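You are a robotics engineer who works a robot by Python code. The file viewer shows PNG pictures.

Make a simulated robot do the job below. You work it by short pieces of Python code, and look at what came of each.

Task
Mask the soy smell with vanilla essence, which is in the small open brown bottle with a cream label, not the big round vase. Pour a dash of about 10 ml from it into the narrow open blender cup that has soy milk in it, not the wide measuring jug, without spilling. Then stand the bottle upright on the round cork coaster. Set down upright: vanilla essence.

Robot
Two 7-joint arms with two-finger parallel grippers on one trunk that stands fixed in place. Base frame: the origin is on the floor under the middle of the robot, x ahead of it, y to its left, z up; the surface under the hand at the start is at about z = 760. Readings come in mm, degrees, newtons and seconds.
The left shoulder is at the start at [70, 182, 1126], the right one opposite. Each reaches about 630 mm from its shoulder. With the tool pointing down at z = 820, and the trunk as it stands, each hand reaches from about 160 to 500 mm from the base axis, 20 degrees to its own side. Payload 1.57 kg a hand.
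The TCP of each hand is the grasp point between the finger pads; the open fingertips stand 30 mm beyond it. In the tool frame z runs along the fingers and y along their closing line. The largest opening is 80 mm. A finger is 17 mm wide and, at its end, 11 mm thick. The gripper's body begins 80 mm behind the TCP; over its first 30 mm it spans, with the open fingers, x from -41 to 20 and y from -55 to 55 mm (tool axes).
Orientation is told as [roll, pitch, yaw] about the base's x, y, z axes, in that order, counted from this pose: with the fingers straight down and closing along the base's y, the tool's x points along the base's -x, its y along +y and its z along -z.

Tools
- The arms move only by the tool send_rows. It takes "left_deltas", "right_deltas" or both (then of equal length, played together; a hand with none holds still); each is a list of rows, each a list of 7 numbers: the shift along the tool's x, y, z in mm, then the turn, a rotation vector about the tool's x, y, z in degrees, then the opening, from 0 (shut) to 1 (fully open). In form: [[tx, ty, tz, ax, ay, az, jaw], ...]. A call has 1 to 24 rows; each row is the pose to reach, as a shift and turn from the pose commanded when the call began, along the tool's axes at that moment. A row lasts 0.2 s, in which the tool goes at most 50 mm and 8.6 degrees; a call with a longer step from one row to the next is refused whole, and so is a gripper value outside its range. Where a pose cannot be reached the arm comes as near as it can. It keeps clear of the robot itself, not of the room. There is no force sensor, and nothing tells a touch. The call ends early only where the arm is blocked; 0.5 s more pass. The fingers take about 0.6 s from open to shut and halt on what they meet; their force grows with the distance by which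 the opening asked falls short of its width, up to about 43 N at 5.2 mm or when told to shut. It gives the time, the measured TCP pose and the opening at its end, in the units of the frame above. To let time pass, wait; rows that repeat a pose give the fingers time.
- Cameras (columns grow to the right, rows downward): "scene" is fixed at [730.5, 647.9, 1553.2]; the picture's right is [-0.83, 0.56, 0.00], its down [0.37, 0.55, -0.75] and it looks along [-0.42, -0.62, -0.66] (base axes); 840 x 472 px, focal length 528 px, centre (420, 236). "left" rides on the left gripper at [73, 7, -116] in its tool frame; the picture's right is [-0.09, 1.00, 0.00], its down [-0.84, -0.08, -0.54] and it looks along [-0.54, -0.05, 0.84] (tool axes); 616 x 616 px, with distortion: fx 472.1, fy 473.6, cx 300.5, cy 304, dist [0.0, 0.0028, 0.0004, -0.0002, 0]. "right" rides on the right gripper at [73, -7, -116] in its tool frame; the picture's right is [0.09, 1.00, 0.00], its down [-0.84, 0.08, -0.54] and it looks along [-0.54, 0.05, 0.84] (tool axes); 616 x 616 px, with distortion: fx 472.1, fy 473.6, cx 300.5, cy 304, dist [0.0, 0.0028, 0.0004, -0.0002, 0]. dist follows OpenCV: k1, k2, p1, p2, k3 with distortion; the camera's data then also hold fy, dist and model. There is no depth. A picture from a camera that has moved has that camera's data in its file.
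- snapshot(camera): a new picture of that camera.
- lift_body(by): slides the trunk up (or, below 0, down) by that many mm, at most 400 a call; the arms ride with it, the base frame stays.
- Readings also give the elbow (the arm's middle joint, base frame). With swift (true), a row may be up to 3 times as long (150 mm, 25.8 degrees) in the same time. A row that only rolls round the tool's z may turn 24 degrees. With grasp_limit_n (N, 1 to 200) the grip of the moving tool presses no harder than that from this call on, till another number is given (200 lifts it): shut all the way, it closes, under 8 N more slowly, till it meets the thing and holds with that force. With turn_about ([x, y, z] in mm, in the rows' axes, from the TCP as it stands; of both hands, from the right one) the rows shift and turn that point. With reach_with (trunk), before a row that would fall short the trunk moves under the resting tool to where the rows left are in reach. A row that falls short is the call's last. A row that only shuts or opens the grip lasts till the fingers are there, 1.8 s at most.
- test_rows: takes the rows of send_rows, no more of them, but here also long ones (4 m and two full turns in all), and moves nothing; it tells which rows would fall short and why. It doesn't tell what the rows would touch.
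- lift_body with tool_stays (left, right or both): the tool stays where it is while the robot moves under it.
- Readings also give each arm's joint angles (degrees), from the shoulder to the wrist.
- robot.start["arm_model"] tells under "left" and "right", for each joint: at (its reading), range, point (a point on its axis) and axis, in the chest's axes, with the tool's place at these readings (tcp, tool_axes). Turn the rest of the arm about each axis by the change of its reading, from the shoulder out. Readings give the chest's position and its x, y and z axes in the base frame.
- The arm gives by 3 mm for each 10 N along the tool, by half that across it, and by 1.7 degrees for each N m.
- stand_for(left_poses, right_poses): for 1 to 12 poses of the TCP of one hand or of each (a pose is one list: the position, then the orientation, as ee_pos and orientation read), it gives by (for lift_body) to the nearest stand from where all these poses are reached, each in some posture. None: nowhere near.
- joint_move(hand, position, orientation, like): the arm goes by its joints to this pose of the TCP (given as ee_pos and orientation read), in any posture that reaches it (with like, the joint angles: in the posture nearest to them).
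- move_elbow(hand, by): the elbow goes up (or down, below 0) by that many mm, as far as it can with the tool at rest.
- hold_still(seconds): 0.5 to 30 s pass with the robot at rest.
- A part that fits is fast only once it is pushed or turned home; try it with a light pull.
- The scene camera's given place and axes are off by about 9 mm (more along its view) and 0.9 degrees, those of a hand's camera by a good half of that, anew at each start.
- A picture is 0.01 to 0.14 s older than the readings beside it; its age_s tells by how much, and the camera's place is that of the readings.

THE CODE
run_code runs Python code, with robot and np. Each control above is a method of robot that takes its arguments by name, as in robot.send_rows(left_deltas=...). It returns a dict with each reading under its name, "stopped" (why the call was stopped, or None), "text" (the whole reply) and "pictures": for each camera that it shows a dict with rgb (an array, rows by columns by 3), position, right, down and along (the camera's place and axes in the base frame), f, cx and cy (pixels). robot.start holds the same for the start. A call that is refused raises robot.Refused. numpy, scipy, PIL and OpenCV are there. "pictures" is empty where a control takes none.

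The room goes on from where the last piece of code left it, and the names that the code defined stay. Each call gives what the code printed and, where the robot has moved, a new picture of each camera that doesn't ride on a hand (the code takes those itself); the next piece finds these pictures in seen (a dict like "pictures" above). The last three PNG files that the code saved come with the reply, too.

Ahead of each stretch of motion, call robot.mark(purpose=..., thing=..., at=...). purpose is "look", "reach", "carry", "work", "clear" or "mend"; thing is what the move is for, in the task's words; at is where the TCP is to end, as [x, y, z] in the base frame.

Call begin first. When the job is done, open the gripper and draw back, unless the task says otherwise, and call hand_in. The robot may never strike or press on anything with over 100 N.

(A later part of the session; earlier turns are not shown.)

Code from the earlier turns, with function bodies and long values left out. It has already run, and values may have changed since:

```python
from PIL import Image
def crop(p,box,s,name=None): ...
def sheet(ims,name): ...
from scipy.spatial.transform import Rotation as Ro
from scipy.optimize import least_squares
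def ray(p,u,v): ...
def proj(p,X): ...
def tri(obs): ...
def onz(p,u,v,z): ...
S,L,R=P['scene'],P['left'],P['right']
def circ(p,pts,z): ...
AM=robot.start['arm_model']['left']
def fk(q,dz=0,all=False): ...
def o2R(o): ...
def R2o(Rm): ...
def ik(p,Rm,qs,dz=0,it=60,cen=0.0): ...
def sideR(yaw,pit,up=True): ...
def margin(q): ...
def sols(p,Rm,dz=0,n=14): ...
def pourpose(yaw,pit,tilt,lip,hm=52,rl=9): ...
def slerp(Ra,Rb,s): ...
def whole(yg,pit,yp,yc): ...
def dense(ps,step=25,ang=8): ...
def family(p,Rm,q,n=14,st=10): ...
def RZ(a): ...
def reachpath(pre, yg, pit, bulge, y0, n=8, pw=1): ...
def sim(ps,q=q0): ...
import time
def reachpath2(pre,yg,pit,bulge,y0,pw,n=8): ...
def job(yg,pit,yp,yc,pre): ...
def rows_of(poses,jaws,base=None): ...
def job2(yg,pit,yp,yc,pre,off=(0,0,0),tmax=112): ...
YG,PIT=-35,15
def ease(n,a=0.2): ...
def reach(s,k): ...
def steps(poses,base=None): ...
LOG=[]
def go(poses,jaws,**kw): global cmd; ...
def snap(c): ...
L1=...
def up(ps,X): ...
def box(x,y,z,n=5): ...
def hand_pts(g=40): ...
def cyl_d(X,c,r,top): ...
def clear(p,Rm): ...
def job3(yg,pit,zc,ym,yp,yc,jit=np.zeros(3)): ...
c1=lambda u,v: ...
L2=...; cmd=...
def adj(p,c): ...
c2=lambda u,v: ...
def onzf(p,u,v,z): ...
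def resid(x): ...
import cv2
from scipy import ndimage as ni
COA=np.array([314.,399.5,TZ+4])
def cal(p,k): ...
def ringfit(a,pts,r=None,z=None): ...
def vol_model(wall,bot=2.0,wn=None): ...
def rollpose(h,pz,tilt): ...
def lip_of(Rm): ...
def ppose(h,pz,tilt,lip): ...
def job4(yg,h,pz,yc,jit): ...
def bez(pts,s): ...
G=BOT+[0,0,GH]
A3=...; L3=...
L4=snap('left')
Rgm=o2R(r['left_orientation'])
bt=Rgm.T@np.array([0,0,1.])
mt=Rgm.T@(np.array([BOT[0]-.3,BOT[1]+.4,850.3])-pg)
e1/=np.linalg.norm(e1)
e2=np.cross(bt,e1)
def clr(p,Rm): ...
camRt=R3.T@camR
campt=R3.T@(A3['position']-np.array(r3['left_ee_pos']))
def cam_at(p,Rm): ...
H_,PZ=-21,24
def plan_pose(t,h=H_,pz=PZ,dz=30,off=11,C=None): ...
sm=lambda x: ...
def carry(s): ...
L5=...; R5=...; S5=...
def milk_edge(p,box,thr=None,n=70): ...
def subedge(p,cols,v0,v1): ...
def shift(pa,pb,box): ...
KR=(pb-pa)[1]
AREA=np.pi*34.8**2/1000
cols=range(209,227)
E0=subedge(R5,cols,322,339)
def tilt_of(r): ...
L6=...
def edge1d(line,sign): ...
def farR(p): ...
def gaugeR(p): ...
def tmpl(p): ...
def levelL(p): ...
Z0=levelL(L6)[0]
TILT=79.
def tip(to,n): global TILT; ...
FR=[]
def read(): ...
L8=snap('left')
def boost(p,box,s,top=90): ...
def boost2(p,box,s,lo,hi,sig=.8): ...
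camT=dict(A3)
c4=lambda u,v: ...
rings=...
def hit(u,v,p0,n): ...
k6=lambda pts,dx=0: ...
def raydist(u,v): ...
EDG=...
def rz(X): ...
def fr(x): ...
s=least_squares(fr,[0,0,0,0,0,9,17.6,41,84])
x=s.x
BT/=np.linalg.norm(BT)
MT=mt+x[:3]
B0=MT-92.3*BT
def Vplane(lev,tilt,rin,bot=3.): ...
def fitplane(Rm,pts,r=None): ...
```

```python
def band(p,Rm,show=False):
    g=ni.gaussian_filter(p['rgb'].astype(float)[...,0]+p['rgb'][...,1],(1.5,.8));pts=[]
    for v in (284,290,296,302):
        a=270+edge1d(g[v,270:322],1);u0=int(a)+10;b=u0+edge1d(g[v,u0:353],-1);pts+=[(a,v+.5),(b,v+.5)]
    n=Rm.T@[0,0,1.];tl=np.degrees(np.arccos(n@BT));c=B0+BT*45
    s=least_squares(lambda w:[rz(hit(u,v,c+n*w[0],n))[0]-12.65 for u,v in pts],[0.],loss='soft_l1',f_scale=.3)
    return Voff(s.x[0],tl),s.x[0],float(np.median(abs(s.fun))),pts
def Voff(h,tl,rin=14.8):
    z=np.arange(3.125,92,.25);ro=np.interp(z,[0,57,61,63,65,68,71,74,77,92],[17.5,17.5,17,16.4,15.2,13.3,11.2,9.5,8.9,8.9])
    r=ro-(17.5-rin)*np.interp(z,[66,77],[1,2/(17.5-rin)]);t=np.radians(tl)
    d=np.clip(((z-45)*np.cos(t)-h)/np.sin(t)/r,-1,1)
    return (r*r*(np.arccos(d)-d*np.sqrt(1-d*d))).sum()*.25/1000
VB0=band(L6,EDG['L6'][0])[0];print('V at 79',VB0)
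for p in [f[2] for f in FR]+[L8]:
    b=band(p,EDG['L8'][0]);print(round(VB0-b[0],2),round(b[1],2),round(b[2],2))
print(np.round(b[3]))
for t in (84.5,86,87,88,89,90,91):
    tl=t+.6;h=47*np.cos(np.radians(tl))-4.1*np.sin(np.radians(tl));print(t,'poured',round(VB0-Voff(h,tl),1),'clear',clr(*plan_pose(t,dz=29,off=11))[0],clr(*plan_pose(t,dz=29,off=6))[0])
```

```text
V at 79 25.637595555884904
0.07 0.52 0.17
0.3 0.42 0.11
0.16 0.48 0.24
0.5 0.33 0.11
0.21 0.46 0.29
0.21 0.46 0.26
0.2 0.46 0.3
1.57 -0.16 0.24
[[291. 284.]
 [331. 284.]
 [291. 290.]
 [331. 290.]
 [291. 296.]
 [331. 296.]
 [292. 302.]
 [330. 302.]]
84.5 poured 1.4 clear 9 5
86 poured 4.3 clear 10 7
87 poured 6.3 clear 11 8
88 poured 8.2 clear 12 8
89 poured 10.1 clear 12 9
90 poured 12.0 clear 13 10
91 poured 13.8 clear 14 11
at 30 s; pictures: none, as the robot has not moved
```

```python
OFF=11.
def tip(to,n,off=None):
    global TILT,OFF
    off=OFF if off is None else off
    r=go([plan_pose(TILT+(to-TILT)*s,dz=29,off=OFF+(off-OFF)*s) for s in (ease(n,.35) if n>2 else np.arange(1,n+1)/n)],0);TILT=to;OFF=off;return r
FR2=[]
def read2():
    p=snap('left');Rm=o2R(LOG[-1]['left_orientation']);b=band(p,Rm);FR2.append((p,Rm,VB0-b[0]))
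    try:m=(levelL(p)[0]-Z0)*AREA
    except Exception:m=np.nan
    print(round(VB0-b[0],2),'h',round(b[1],2),'res',round(b[2],2),'milk',round(m,1));return VB0-b[0],b[2]
r=tip(88,7,7);print('tilt',tilt_of(r))
for k in range(9):
    v,e=read2()
    if v>9.7 and e<.8:tip(74,4);print('tipped back');break
    time.sleep(.25)
R9=snap('right');print('R',gaugeR(R9))
def grid(ps,name,box=(230,0,616,320),sc=1.5):
    w,h=int((box[2]-box[0])*sc),int((box[3]-box[1])*sc);o=Image.new('RGB',(w*3,h*((len(ps)+2)//3)))
    for i,p in enumerate(ps):o.paste(crop(p,box,1).resize((w,h),Image.BICUBIC),(w*(i%3),h*(i//3)))
    o.save(name)
grid([f[0] for f in FR2],'a.png');sheet([boost2(p,(230,180,385,320),6,12,60) for p in (L8,FR2[-1][0])],'b.png');crop(R9,(165,280,290,450),5,'c.png')
```

```text
t 35.4 stopped None pos [609.3   5.1 935.3] err [ 0.  -0.3  1.2] [0.03 0.02 0.12] gap 34.3 q [52.2, 2.6, -42.9, 58.8, 12.6, -35.8, 109.1] elbow [253.3, 179.7, 1005.3] chest [3.1, -0.0, 1127.1]
tilt 88.01119233513545
4.89 h -1.44 res 0.5 milk -6.6
5.38 h -1.67 res 0.4 milk 2.8
5.75 h -1.83 res 0.36 milk 3.5
6.24 h -2.05 res 0.06 milk 1.9
6.89 h -2.35 res 0.09 milk 3.4
7.39 h -2.58 res 0.32 milk 3.7
8.0 h -2.86 res 0.17 milk 7.8
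8.46 h -3.07 res 0.26 milk 3.9
8.55 h -3.11 res 0.22 milk 4.4
R 8.575208604670294
at 38 s; pictures: scene, a.png, b.png, c.png
```

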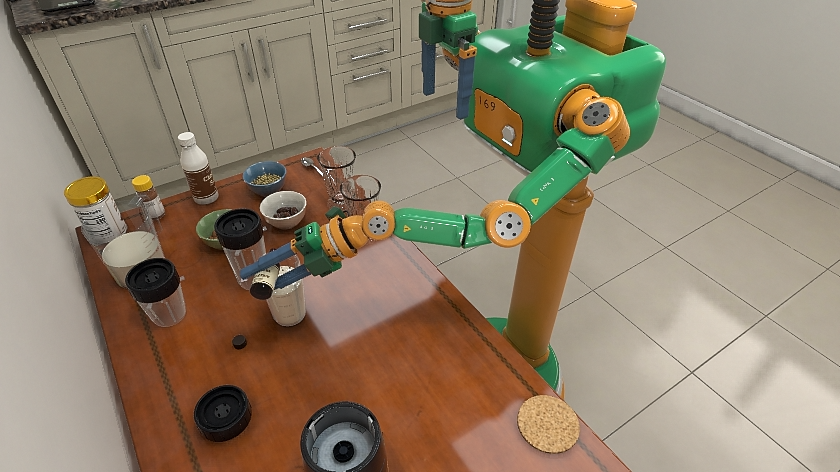

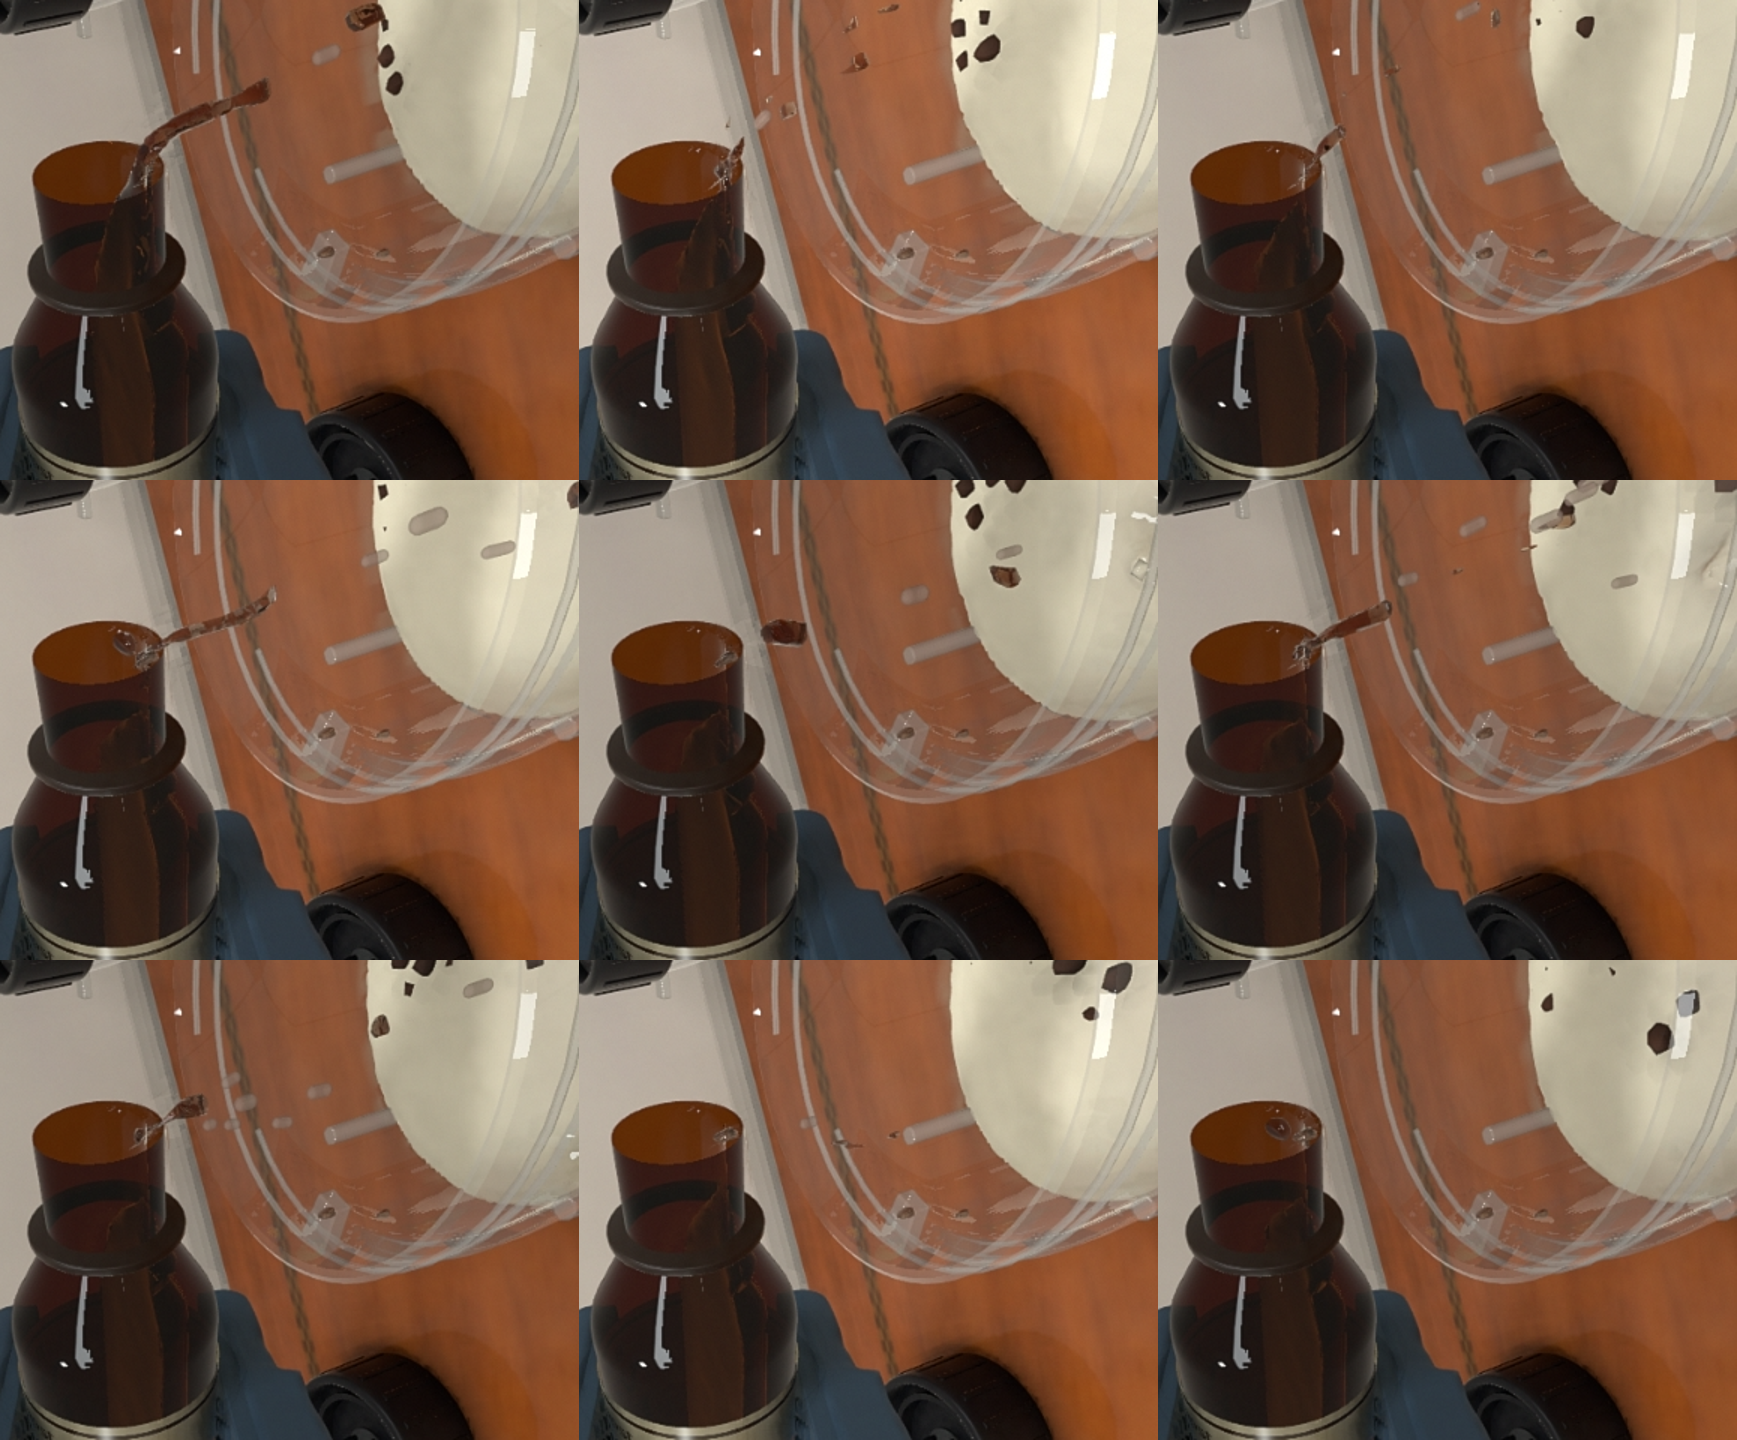

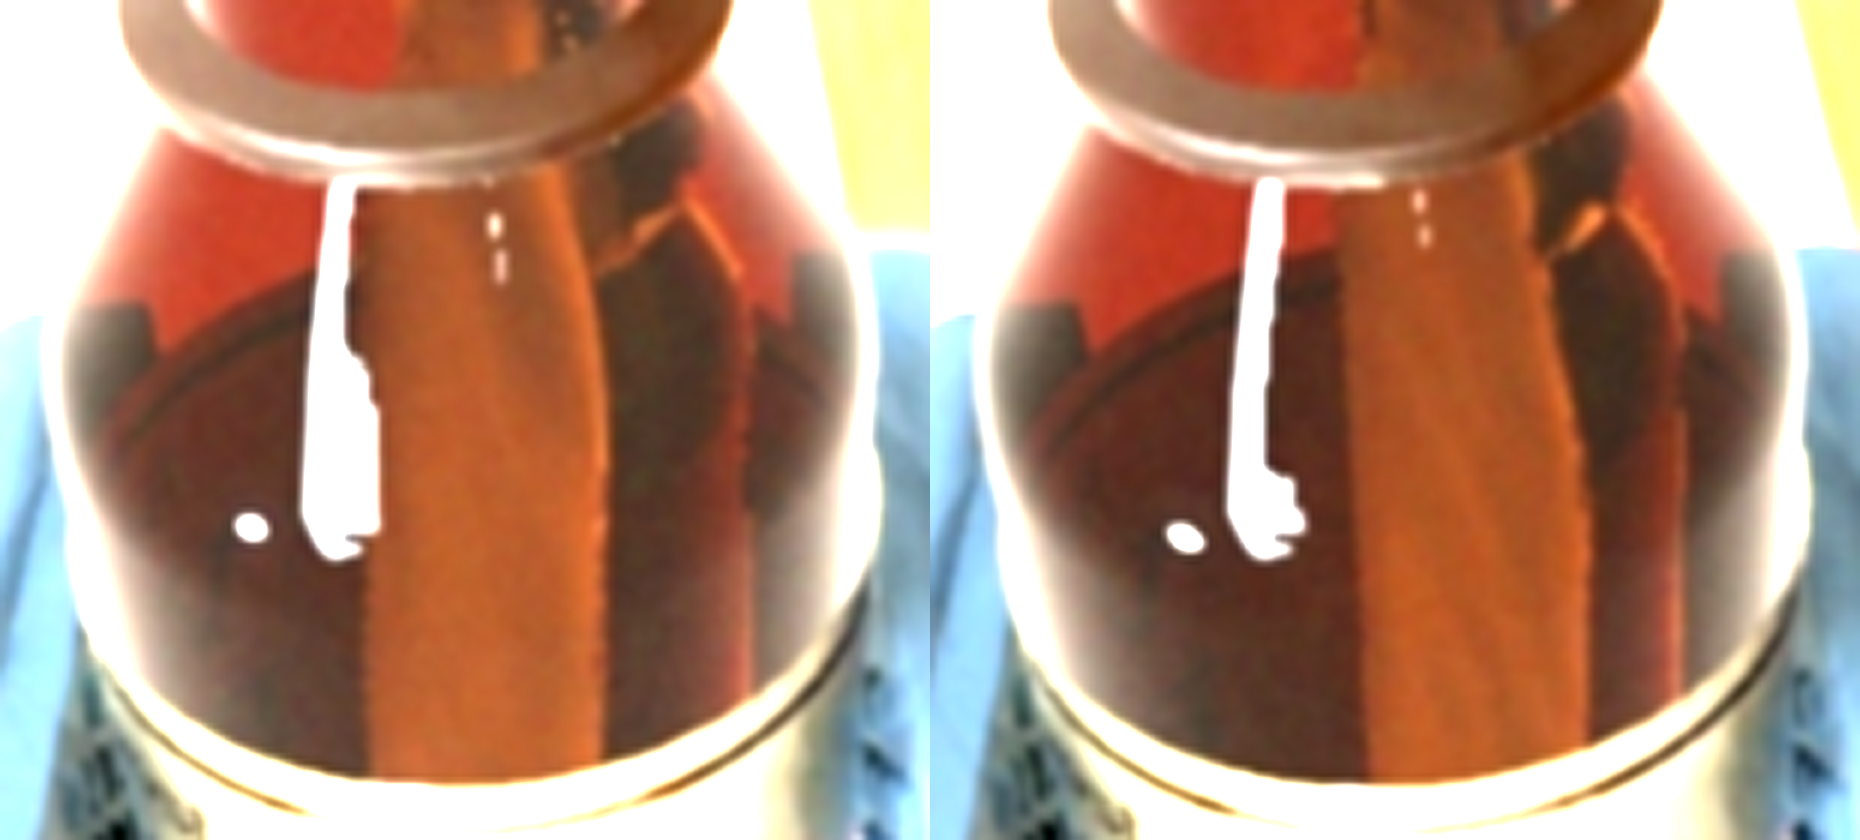

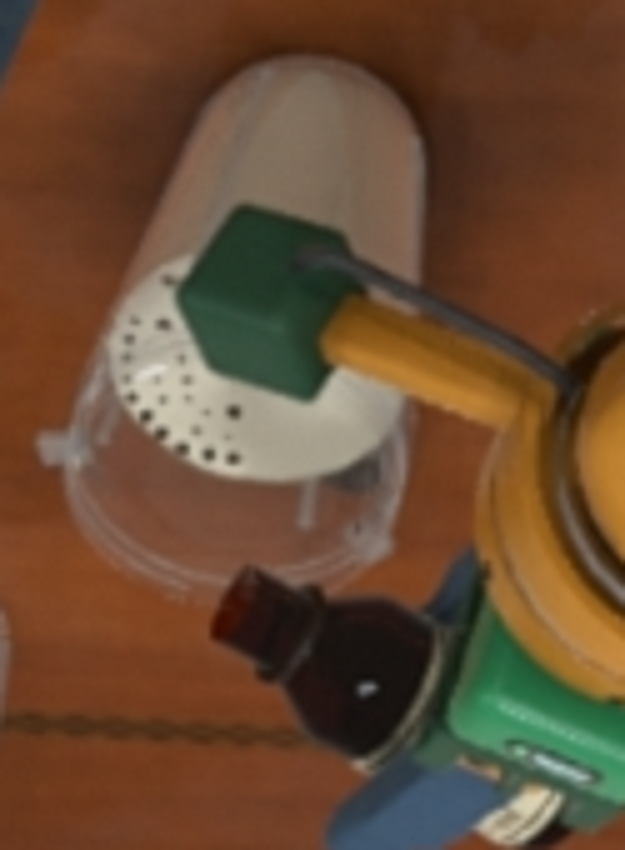

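```python
v,e=read2();n_tip=0;last=v
for k in range(14):
    if v>=9.6:break
    if k in (0,7) and v<9.3:
        tip(TILT+min(.8,max(.4,(10-v)/1.9)),2)
    else:time.sleep(.2)
    v,e=read2()
T0=TILT
r=go([plan_pose(T0+(60-T0)*s,dz=29,off=OFF-7*s) for s in ease(8,.25)],0);TILT=60
L10=snap('left');R10=snap('right');Rm10=o2R(r['left_orientation']);print('tilt',tilt_of(r),'R',gaugeR(R10),'L',(levelL(L10)[0]-levelL(L5)[0])*AREA)
Image.fromarray(L10['rgb']).resize((1232,1232),Image.BICUBIC).save('left.png')
sheet([boost2(p,(230,180,385,320),6,12,55) for p in (L5,L10)],'b.png');crop(R10,(165,280,290,450),5,'c.png')
```

```text
9.24 h -3.44 res 0.28 milk 3.3
t 42.6 stopped None pos [609.6   5.1 935.8] err [ 0.2 -0.1  1.4] [-0.16 -0.13 -0.01] gap 34.3 q [52.4, 2.9, -43.2, 58.7, 13.4, -35.4, 108.4] elbow [254.5, 174.9, 1003.8] chest [3.1, -0.0, 1127.1]
9.03 h -3.32 res 0.45 milk 8.1
9.29 h -3.43 res 0.26 milk 8.2
9.33 h -3.45 res 0.16 milk 8.3
9.33 h -3.45 res 0.16 milk 8.3
9.63 h -3.6 res 0.16 milk 8.1
t 45.7 stopped None pos [603.8  14.6 924.2] err [ 0.6  0.3 -0.4] [-0.11 -0.15  0.13] gap 34.3 q [44.7, -1.4, -28.5, 62.3, 11.0, -37.0, 125.4] elbow [235.5, 167.1, 980.7] chest [3.0, 0.1, 1127.1]
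tilt 59.96500362144619 R 1.7348848700876163 L 14.53154185706576
at 46 s; pictures: scene, left.png, b.png, c.png
```

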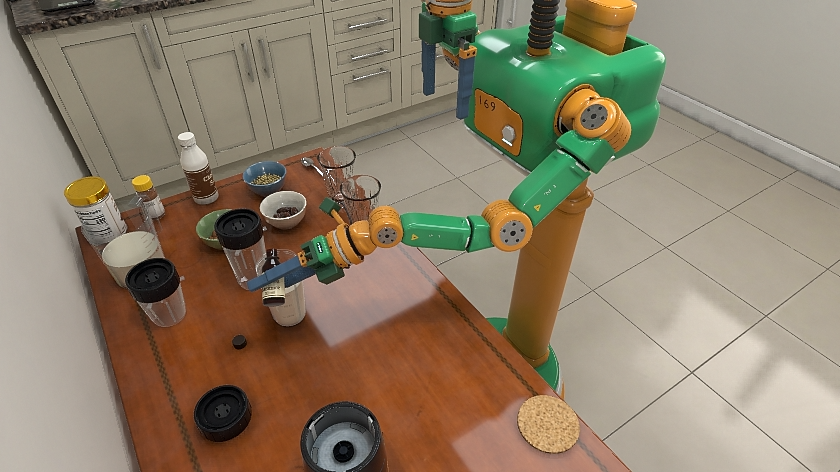

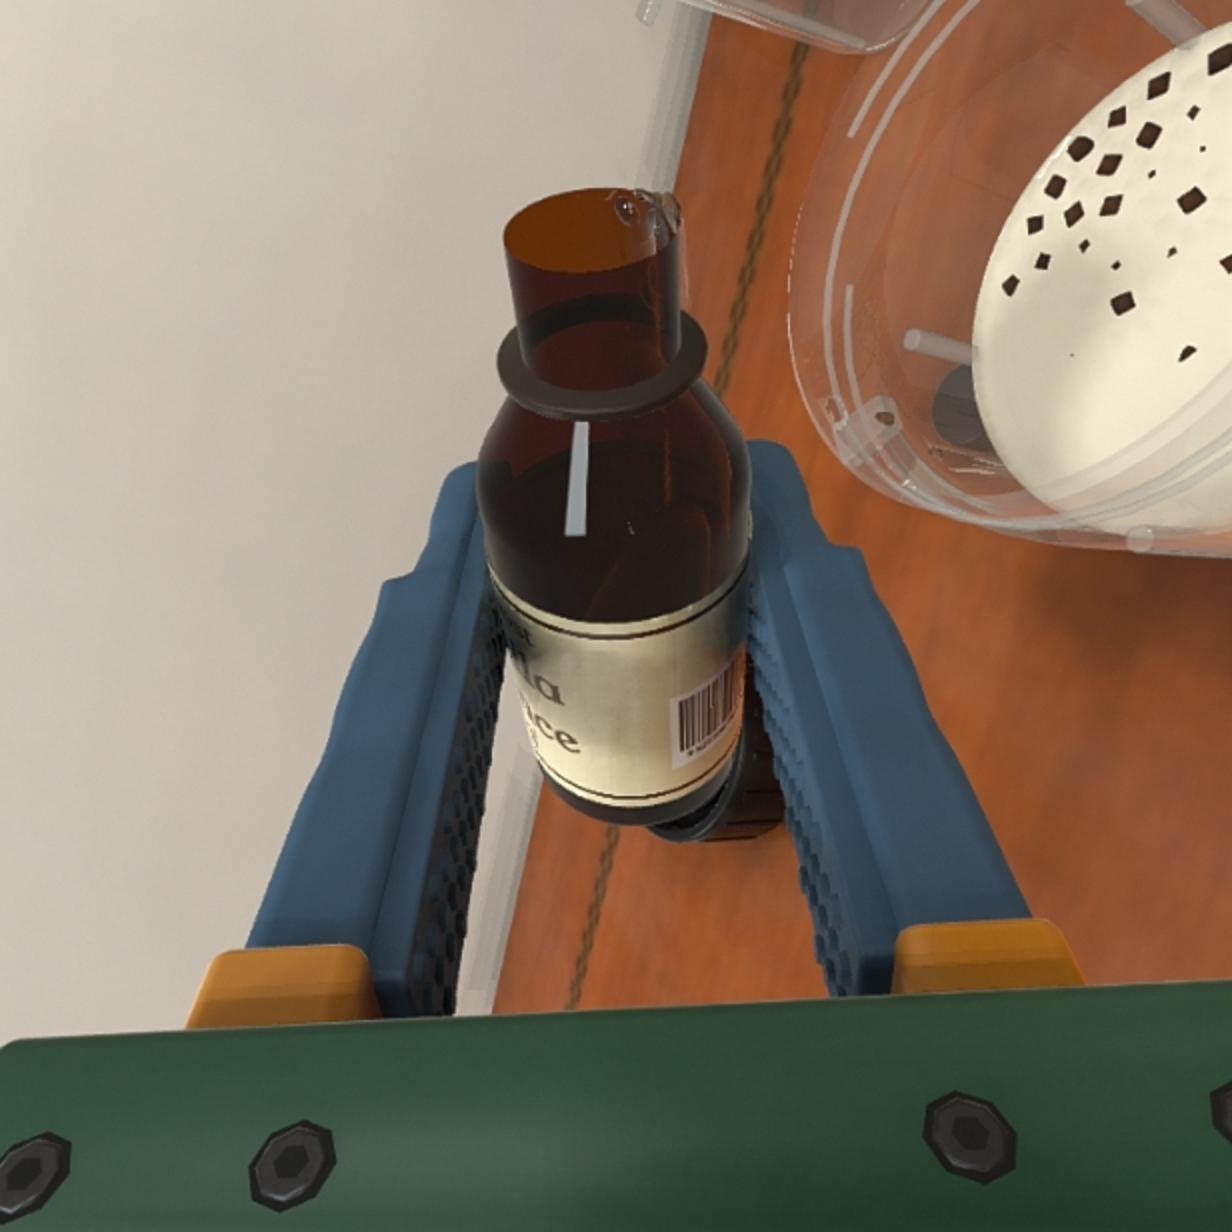

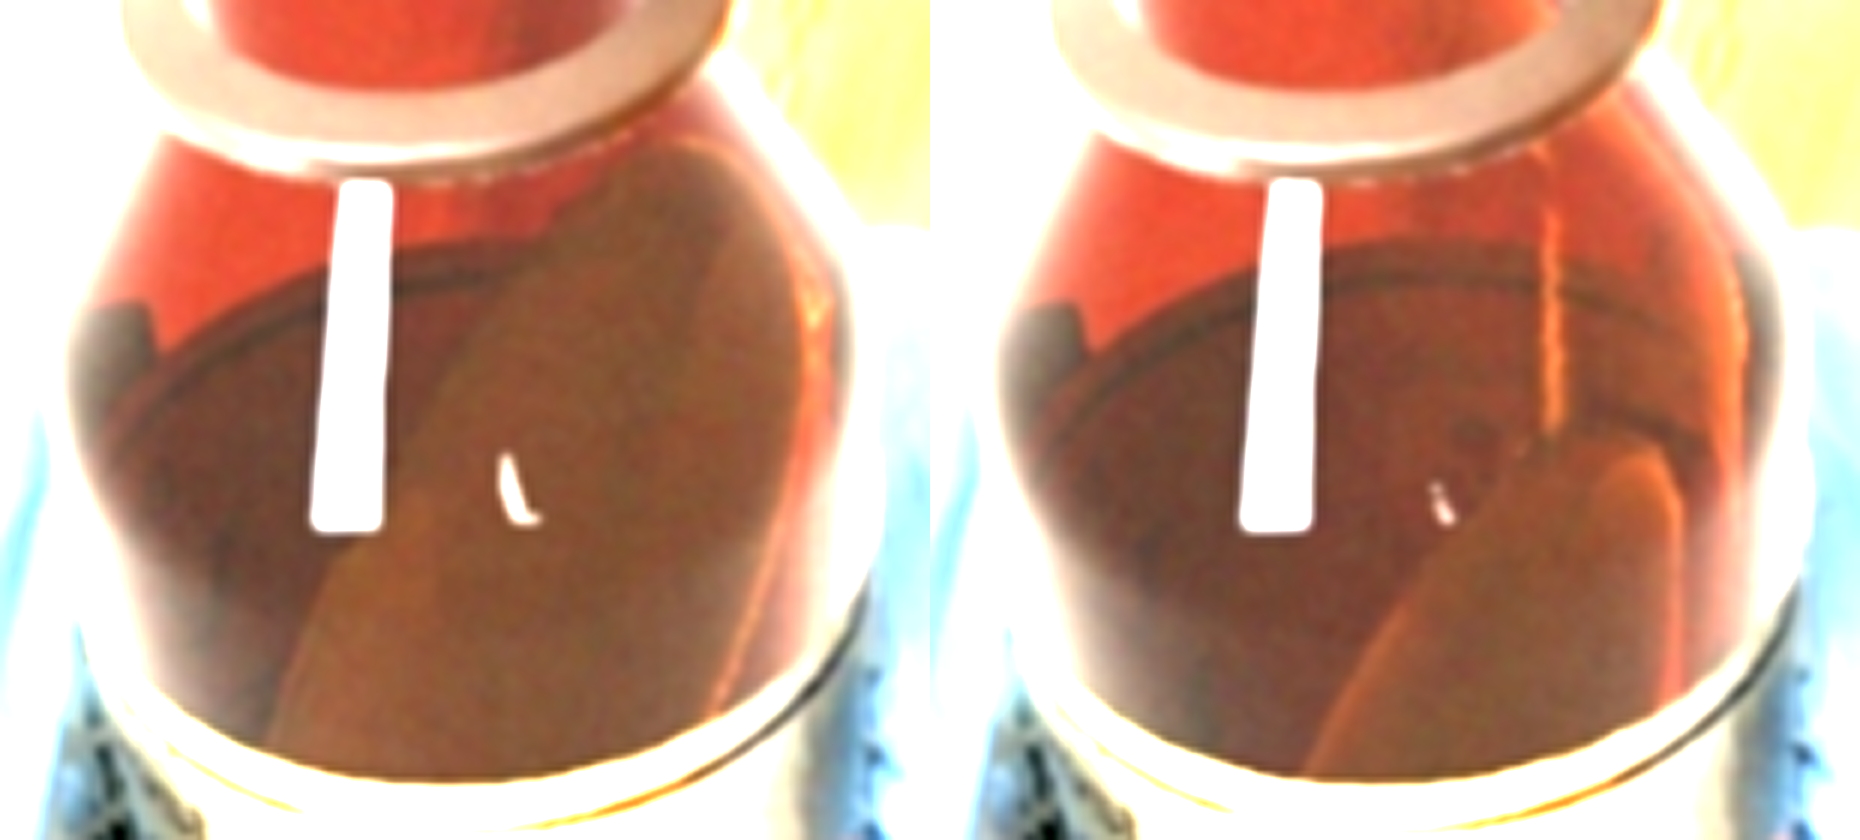

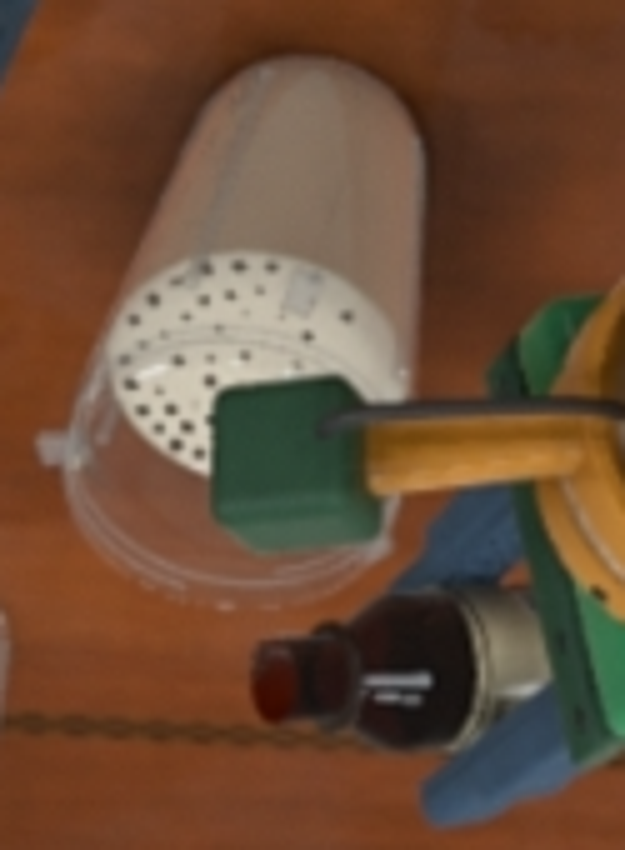

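```python
L11=snap('left');R11=snap('right')
for p in (R10,R11):
    sh=shift(R5,p,(185,280,262,322));print('near edge ml',(np.median(subedge(p,cols,322,339)-E0)-sh[1])/KR*AREA,sh)
print('L',levelL(L5),levelL(L10),levelL(L11),(levelL(L11)[0]-levelL(L5)[0])*AREA)
pts=k6([(1310,765),(1360,670),(1420,590),(1490,490)],930)
for rr_ in (12.7,14,15.6):
    t,xx,fu=fitplane(Rm10,pts,rr_);print(rr_,round(t,1),xx[0].round(1),fu.round(1),[round(Vplane(xx[0],t,r),1) for r in (14.8,15.3,15.8)])
sheet([boost2(p,(230,180,385,320),6,12,55) for p in (L10,L11)],'b.png')
sheet([crop(L5,(390,0,616,290),4),crop(L11,(390,0,616,290),4)],'a.png')
```

```text
near edge ml 14.844466873804668 [-0.04799539 -0.00953913]
near edge ml 14.346854312714946 [ 0.02233666 -0.06006192]
L (857.3818661358139, array([-1.1, -0.1]), 0.95) (861.2013381884278, array([ 2.4, -1.6]), 0.95) (861.1528175632028, array([ 2.6, -1.3]), 0.95) 14.34694055964145
12.7 60.6 24.1 [ 0.  -0.  -0.5  0.5] [np.float64(14.6), np.float64(15.6), np.float64(16.7)]
14 60.6 22.0 [-0.   0.  -0.4  0.5] [np.float64(13.3), np.float64(14.2), np.float64(15.2)]
15.6 60.6 19.5 [-0.1  0.1 -0.4  0.4] [np.float64(11.7), np.float64(12.6), np.float64(13.5)]
at 46 s; pictures: b.png, a.png
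```

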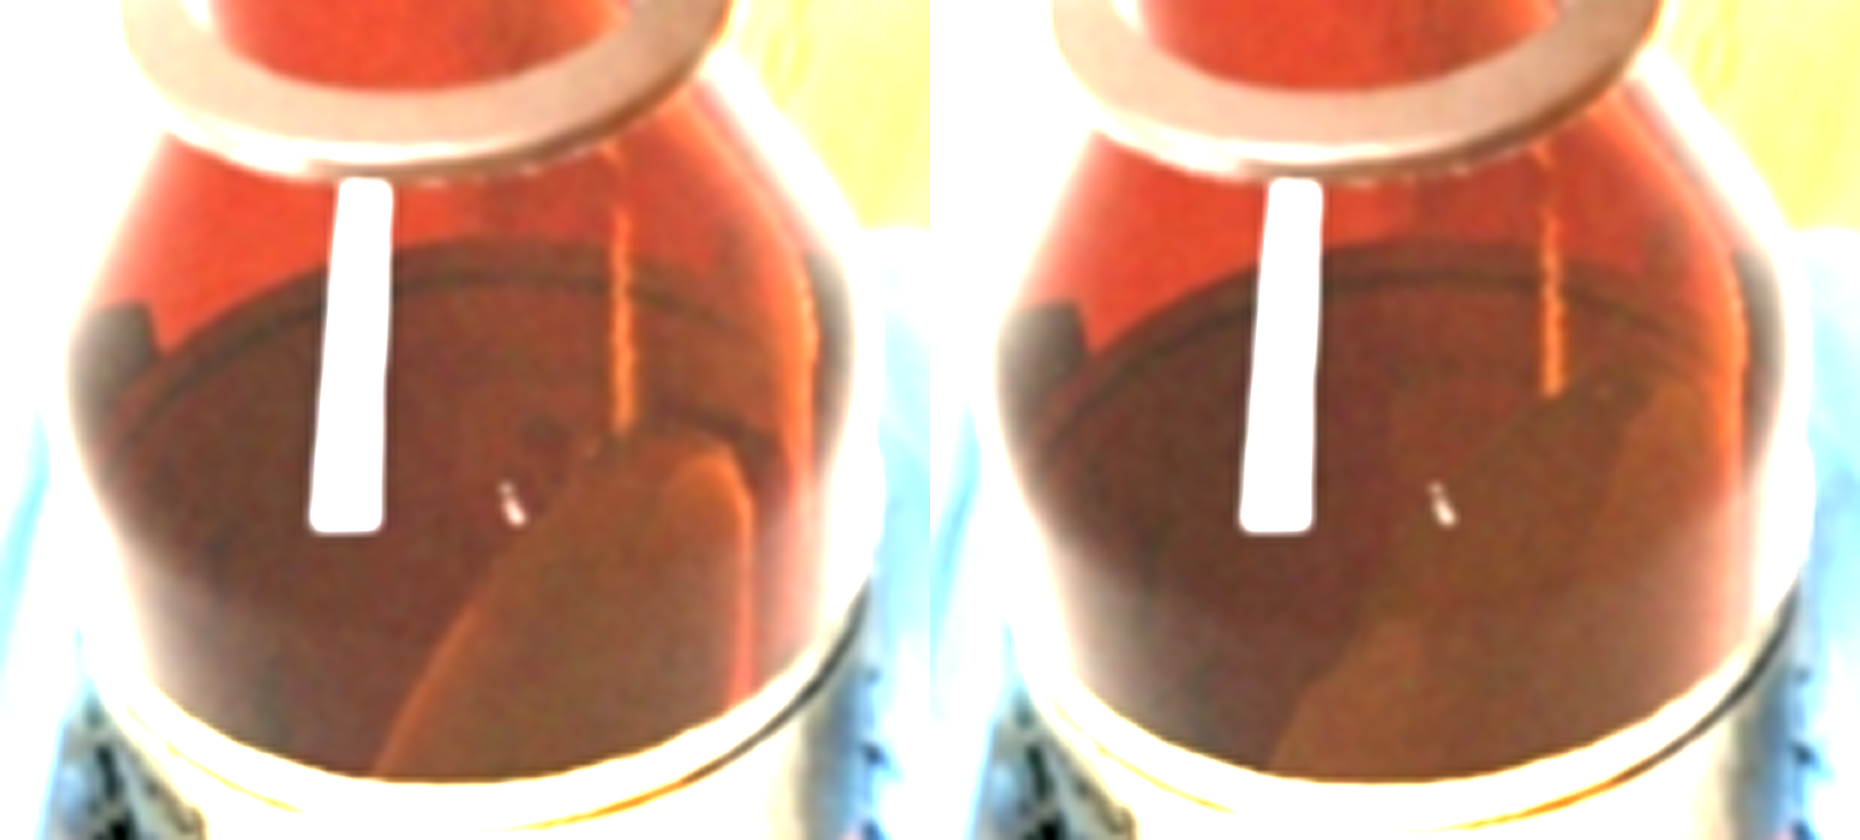

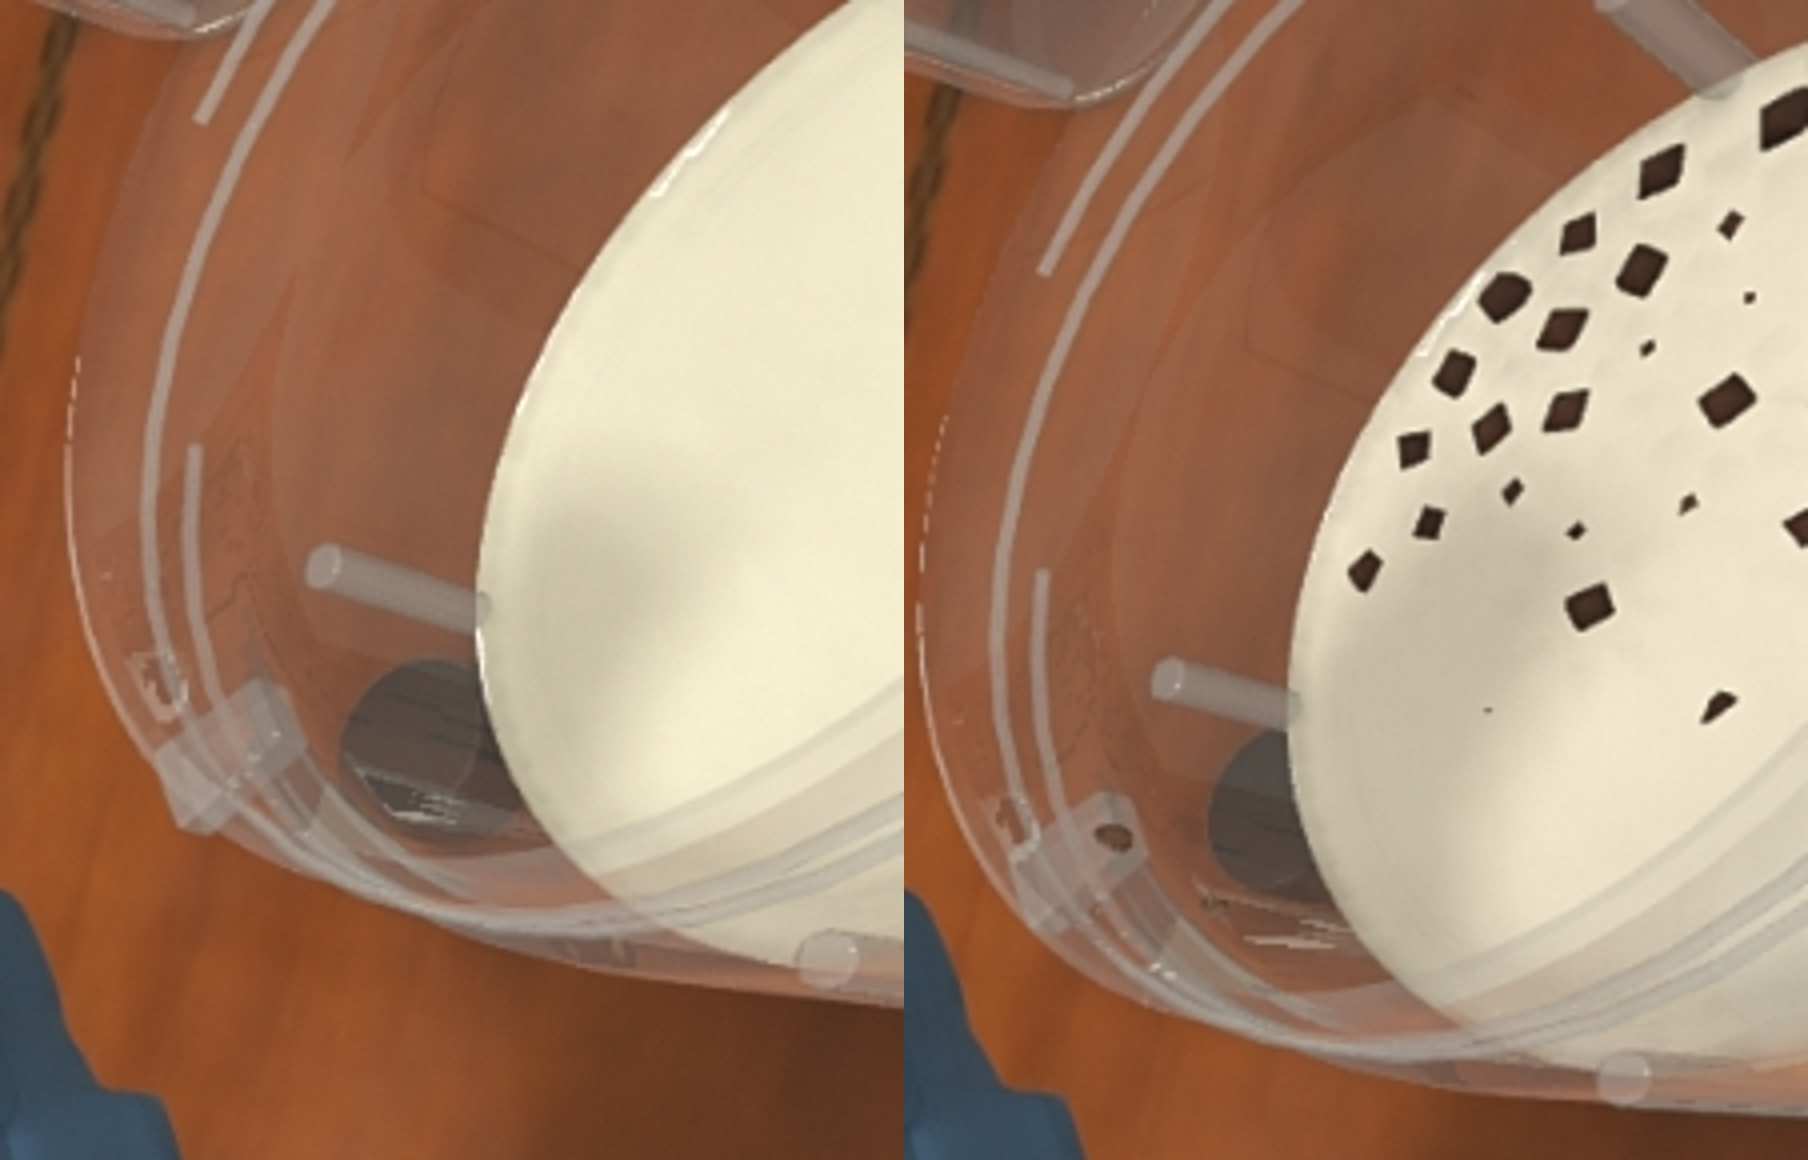

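```python
pts=k6([(1272,765),(1345,635),(1420,530),(1515,412)],930)
for nm,Rm,pp in (('before',EDG['L5'][0],EDG['L5'][1][:5]),('after',Rm10,pts)):
    t,xx,fu=fitplane(Rm,pp,15.6);print(nm,xx[0].round(1),fu.round(1),[round(Vplane(xx[0],t,r),1) for r in (14.8,15.3,15.8,16.3)])
sheet([crop(L1,(100,380,180,510),7),crop(L2,(100,425,200,520),7),crop(L3,(0,410,70,490),7)],'a.png')
YC=-12;Rc_=sideR(YC,PIT);HOV=np.array([COA[0]-1.3,COA[1]+.3,G[2]+4+22])
p0_,R0_=cmd[0].copy(),cmd[1].copy();ro0=np.degrees(Ro.from_matrix(sideR(H_,PZ).T@R0_).as_rotvec())[2]
def back(s):
    k=1-sm(s/.6)
    return bez([p0_,[560,110,945],[330,370,930],HOV],s),sideR(H_+(YC-H_)*sm(s),PIT+(PZ-PIT)*k)@RZ(ro0*k)
way=[back(s) for s in ease(24,.25)]
print(steps(way).max(0),np.min([clr(*w) for w in way],0))
print(robot.test_rows(left_deltas=rows_of(way,0))['text'])
fin=[(HOV-[0,0,24],Rc_),(HOV+[0,0,30]-Rc_[:,2]*85,Rc_)]
print(robot.test_rows(left_deltas=rows_of([back(s) for s in ease(22,.25)]+fin,0))['text'])
Q,E=sim([tuple(cmd)]+way+fin,np.array(LOG[-1]['left_joint angles']));print(Q[::3].round(),E)
```

```text
before 37.3 [ 0.6  1.2  0.2 -0.7 -0.9] [np.float64(23.6), np.float64(25.2), np.float64(26.9), np.float64(28.6)]
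after 23.8 [ 0.7 -0.1 -0.5 -0. ] [np.float64(14.4), np.float64(15.4), np.float64(16.5), np.float64(17.6)]
[32.05084062  8.27917922] [  2  84  85 160]
every row is in reach
every row is in reach
Traceback (most recent call last):
  File "code41", line 16, in <module>
    Q,E=sim([tuple(cmd)]+way+fin,np.array(LOG[-1]['left_joint angles']));print(Q[::3].round(),E)
        ~~~^^^^^^^^^^^^^^^^^^^^^^^^^^^^^^^^^^^^^^^^^^^^^^^^^^^^^^^^^^^^^
  File "code8", line 14, in sim
    q,e=ik(p,Rm,q,it=12);Q.append(q);E=max(E,e)
        ~~^^^^^^^^^^^^^^
  File "code4", line 26, in ik
    pp,RR,J,A=fk(q,dz,True)
              ~~^^^^^^^^^^^
  File "code4", line 13, in fk
    J.append(Rm@pts[i]+t);A.append(Rm@axs[i])
             ~~^~~~~~~
ValueError: matmul: Input operand 1 has a mismatch in its core dimension 0, with gufunc signature (n?,k),(k,m?)->(n?,m?) (size 2 is different from 3)
at 46 s; pictures: scene, a.png
```

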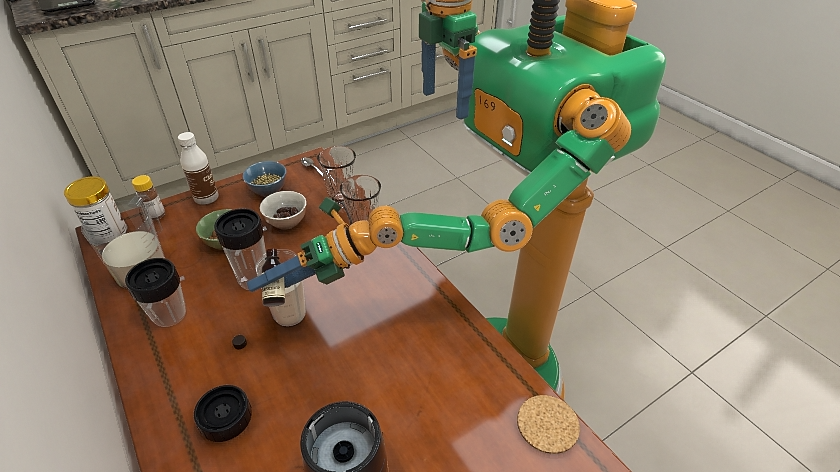

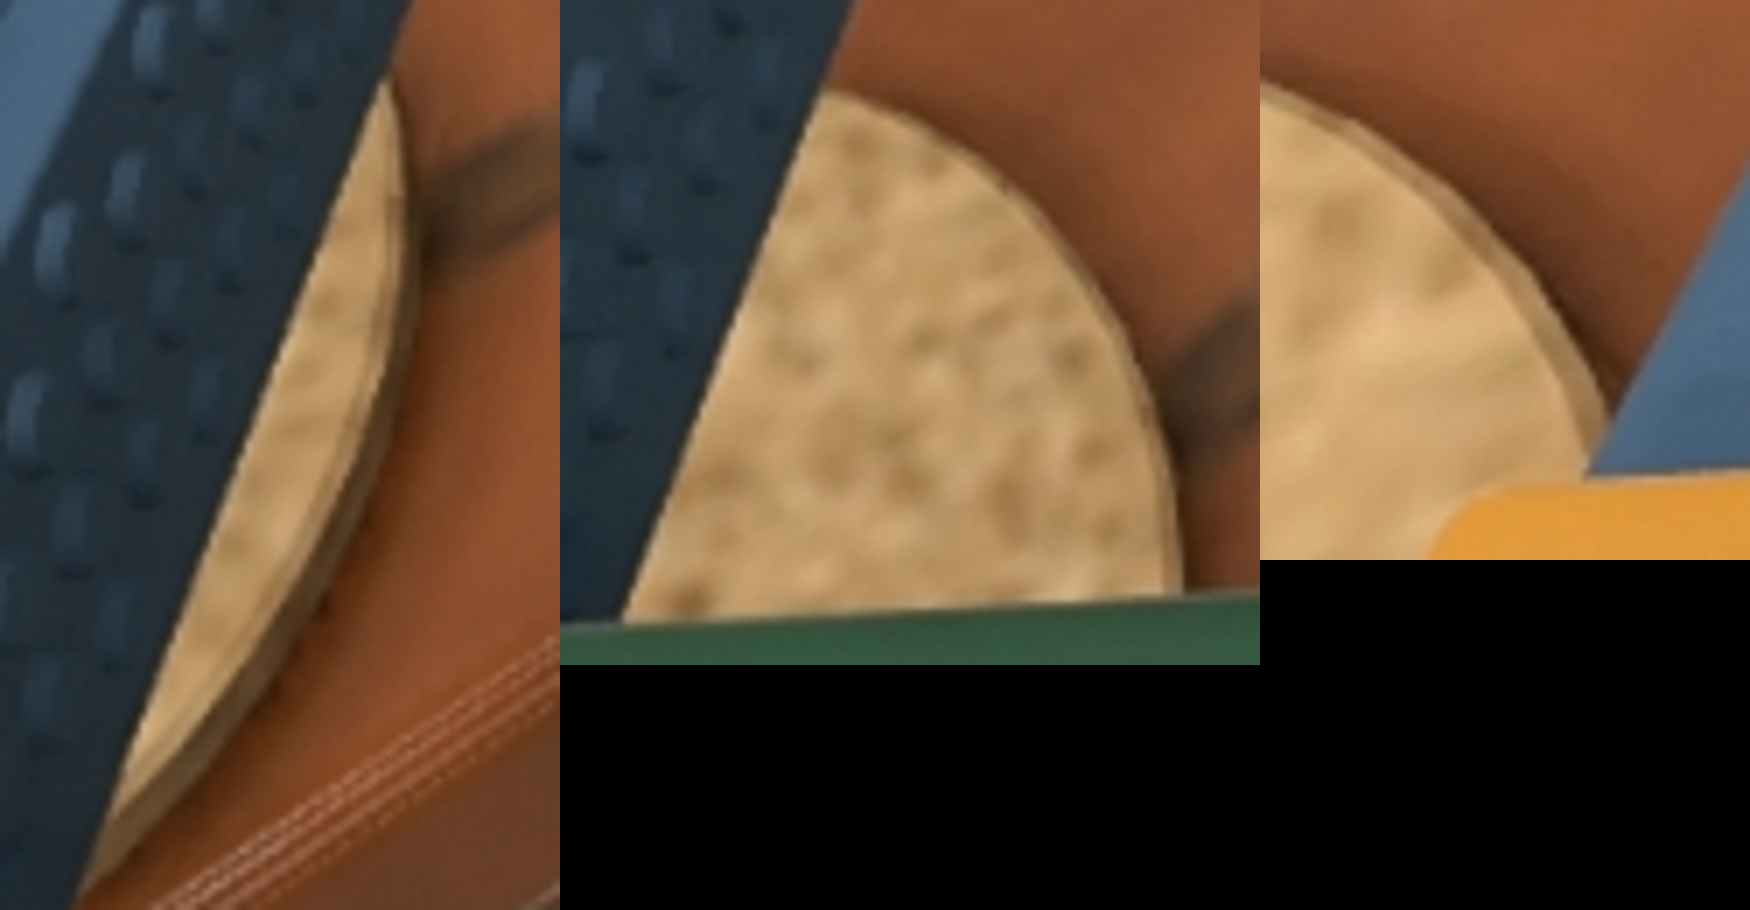

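```python
pts=np.array(AM['point'])
def back(s):
    k=1-sm((s-.03)/.68)
    return bez([p0_,[575,110,965],[330,370,920],HOV],s),sideR(H_+(YC-H_)*sm(s),PIT+(PZ-PIT)*k)@RZ(ro0*k)
way=[back(s) for s in ease(24,.25)]
print(steps(way).max(0),clr(*cmd),[clr(*w)[0] for w in way[:8]],np.min([clr(*w) for w in way],0))
t=robot.test_rows(left_deltas=rows_of(way,0))['text'];t2=robot.test_rows(left_deltas=rows_of([back(s) for s in ease(22,.25)]+fin,0))['text'];print(t,t2)
Q,E=sim([tuple(cmd)]+way+fin,np.array(LOG[-1]['left_joint angles']));print(Q[::3].round(),E)
if 'every row' in t and 'every row' in t2 and clr(*way[0])[0]>=clr(*cmd)[0]:
    robot.mark(purpose='carry',thing='vanilla essence bottle to the cork coaster',at=(HOV-[0,0,22]).tolist())
    r=go(way,0)
    L12=snap('left');Image.fromarray(L12['rgb']).resize((1232,1232),Image.BICUBIC).save('left.png')
```

```text
[32.51930003  7.39585999] [1, 80, 178, 158] [3, 8, 15, 24, 38, 57, 78, 102] [  3  84  81 160]
every row is in reach every row is in reach
[[ 45.  -1. -29.  61.  12. -37. 125.]
 [ 43.   3. -28.  69.  14. -40. 124.]
 [ 32.  12. -21.  89.  20. -47. 129.]
 [ 17.  19.  -9. 105.  28. -48. 137.]
 [  7.  22.  -0. 112.  36. -47. 142.]
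 [ -4.  25.  10. 116.  47. -43. 144.]
 [-15.  28.  19. 116.  62. -37. 141.]
 [-25.  30.  26. 114.  81. -34. 131.]
 [-31.  26.  38. 104. 105. -42. 108.]
 [-29.  24.  45.  87. 115. -54.  91.]
 [-26.  25.  46.  75. 117. -59.  82.]
 [-27.  24.  48.  71. 119. -63.  78.]
 [-43.  23.  61.  84. 126. -69.  85.]] 0.04610073046828113
t 51.8 stopped None pos [313.3 400.8 824.7] err [0.6 1.  0.7] [-0.07  0.32  0.02] gap 34.3 q [-26.4, 24.4, 45.9, 76.0, 116.8, -59.0, 82.7] elbow [-1.8, 287.8, 946.5] chest [1.1, 2.3, 1126.0]
at 52 s; pictures: scene, left.png
```

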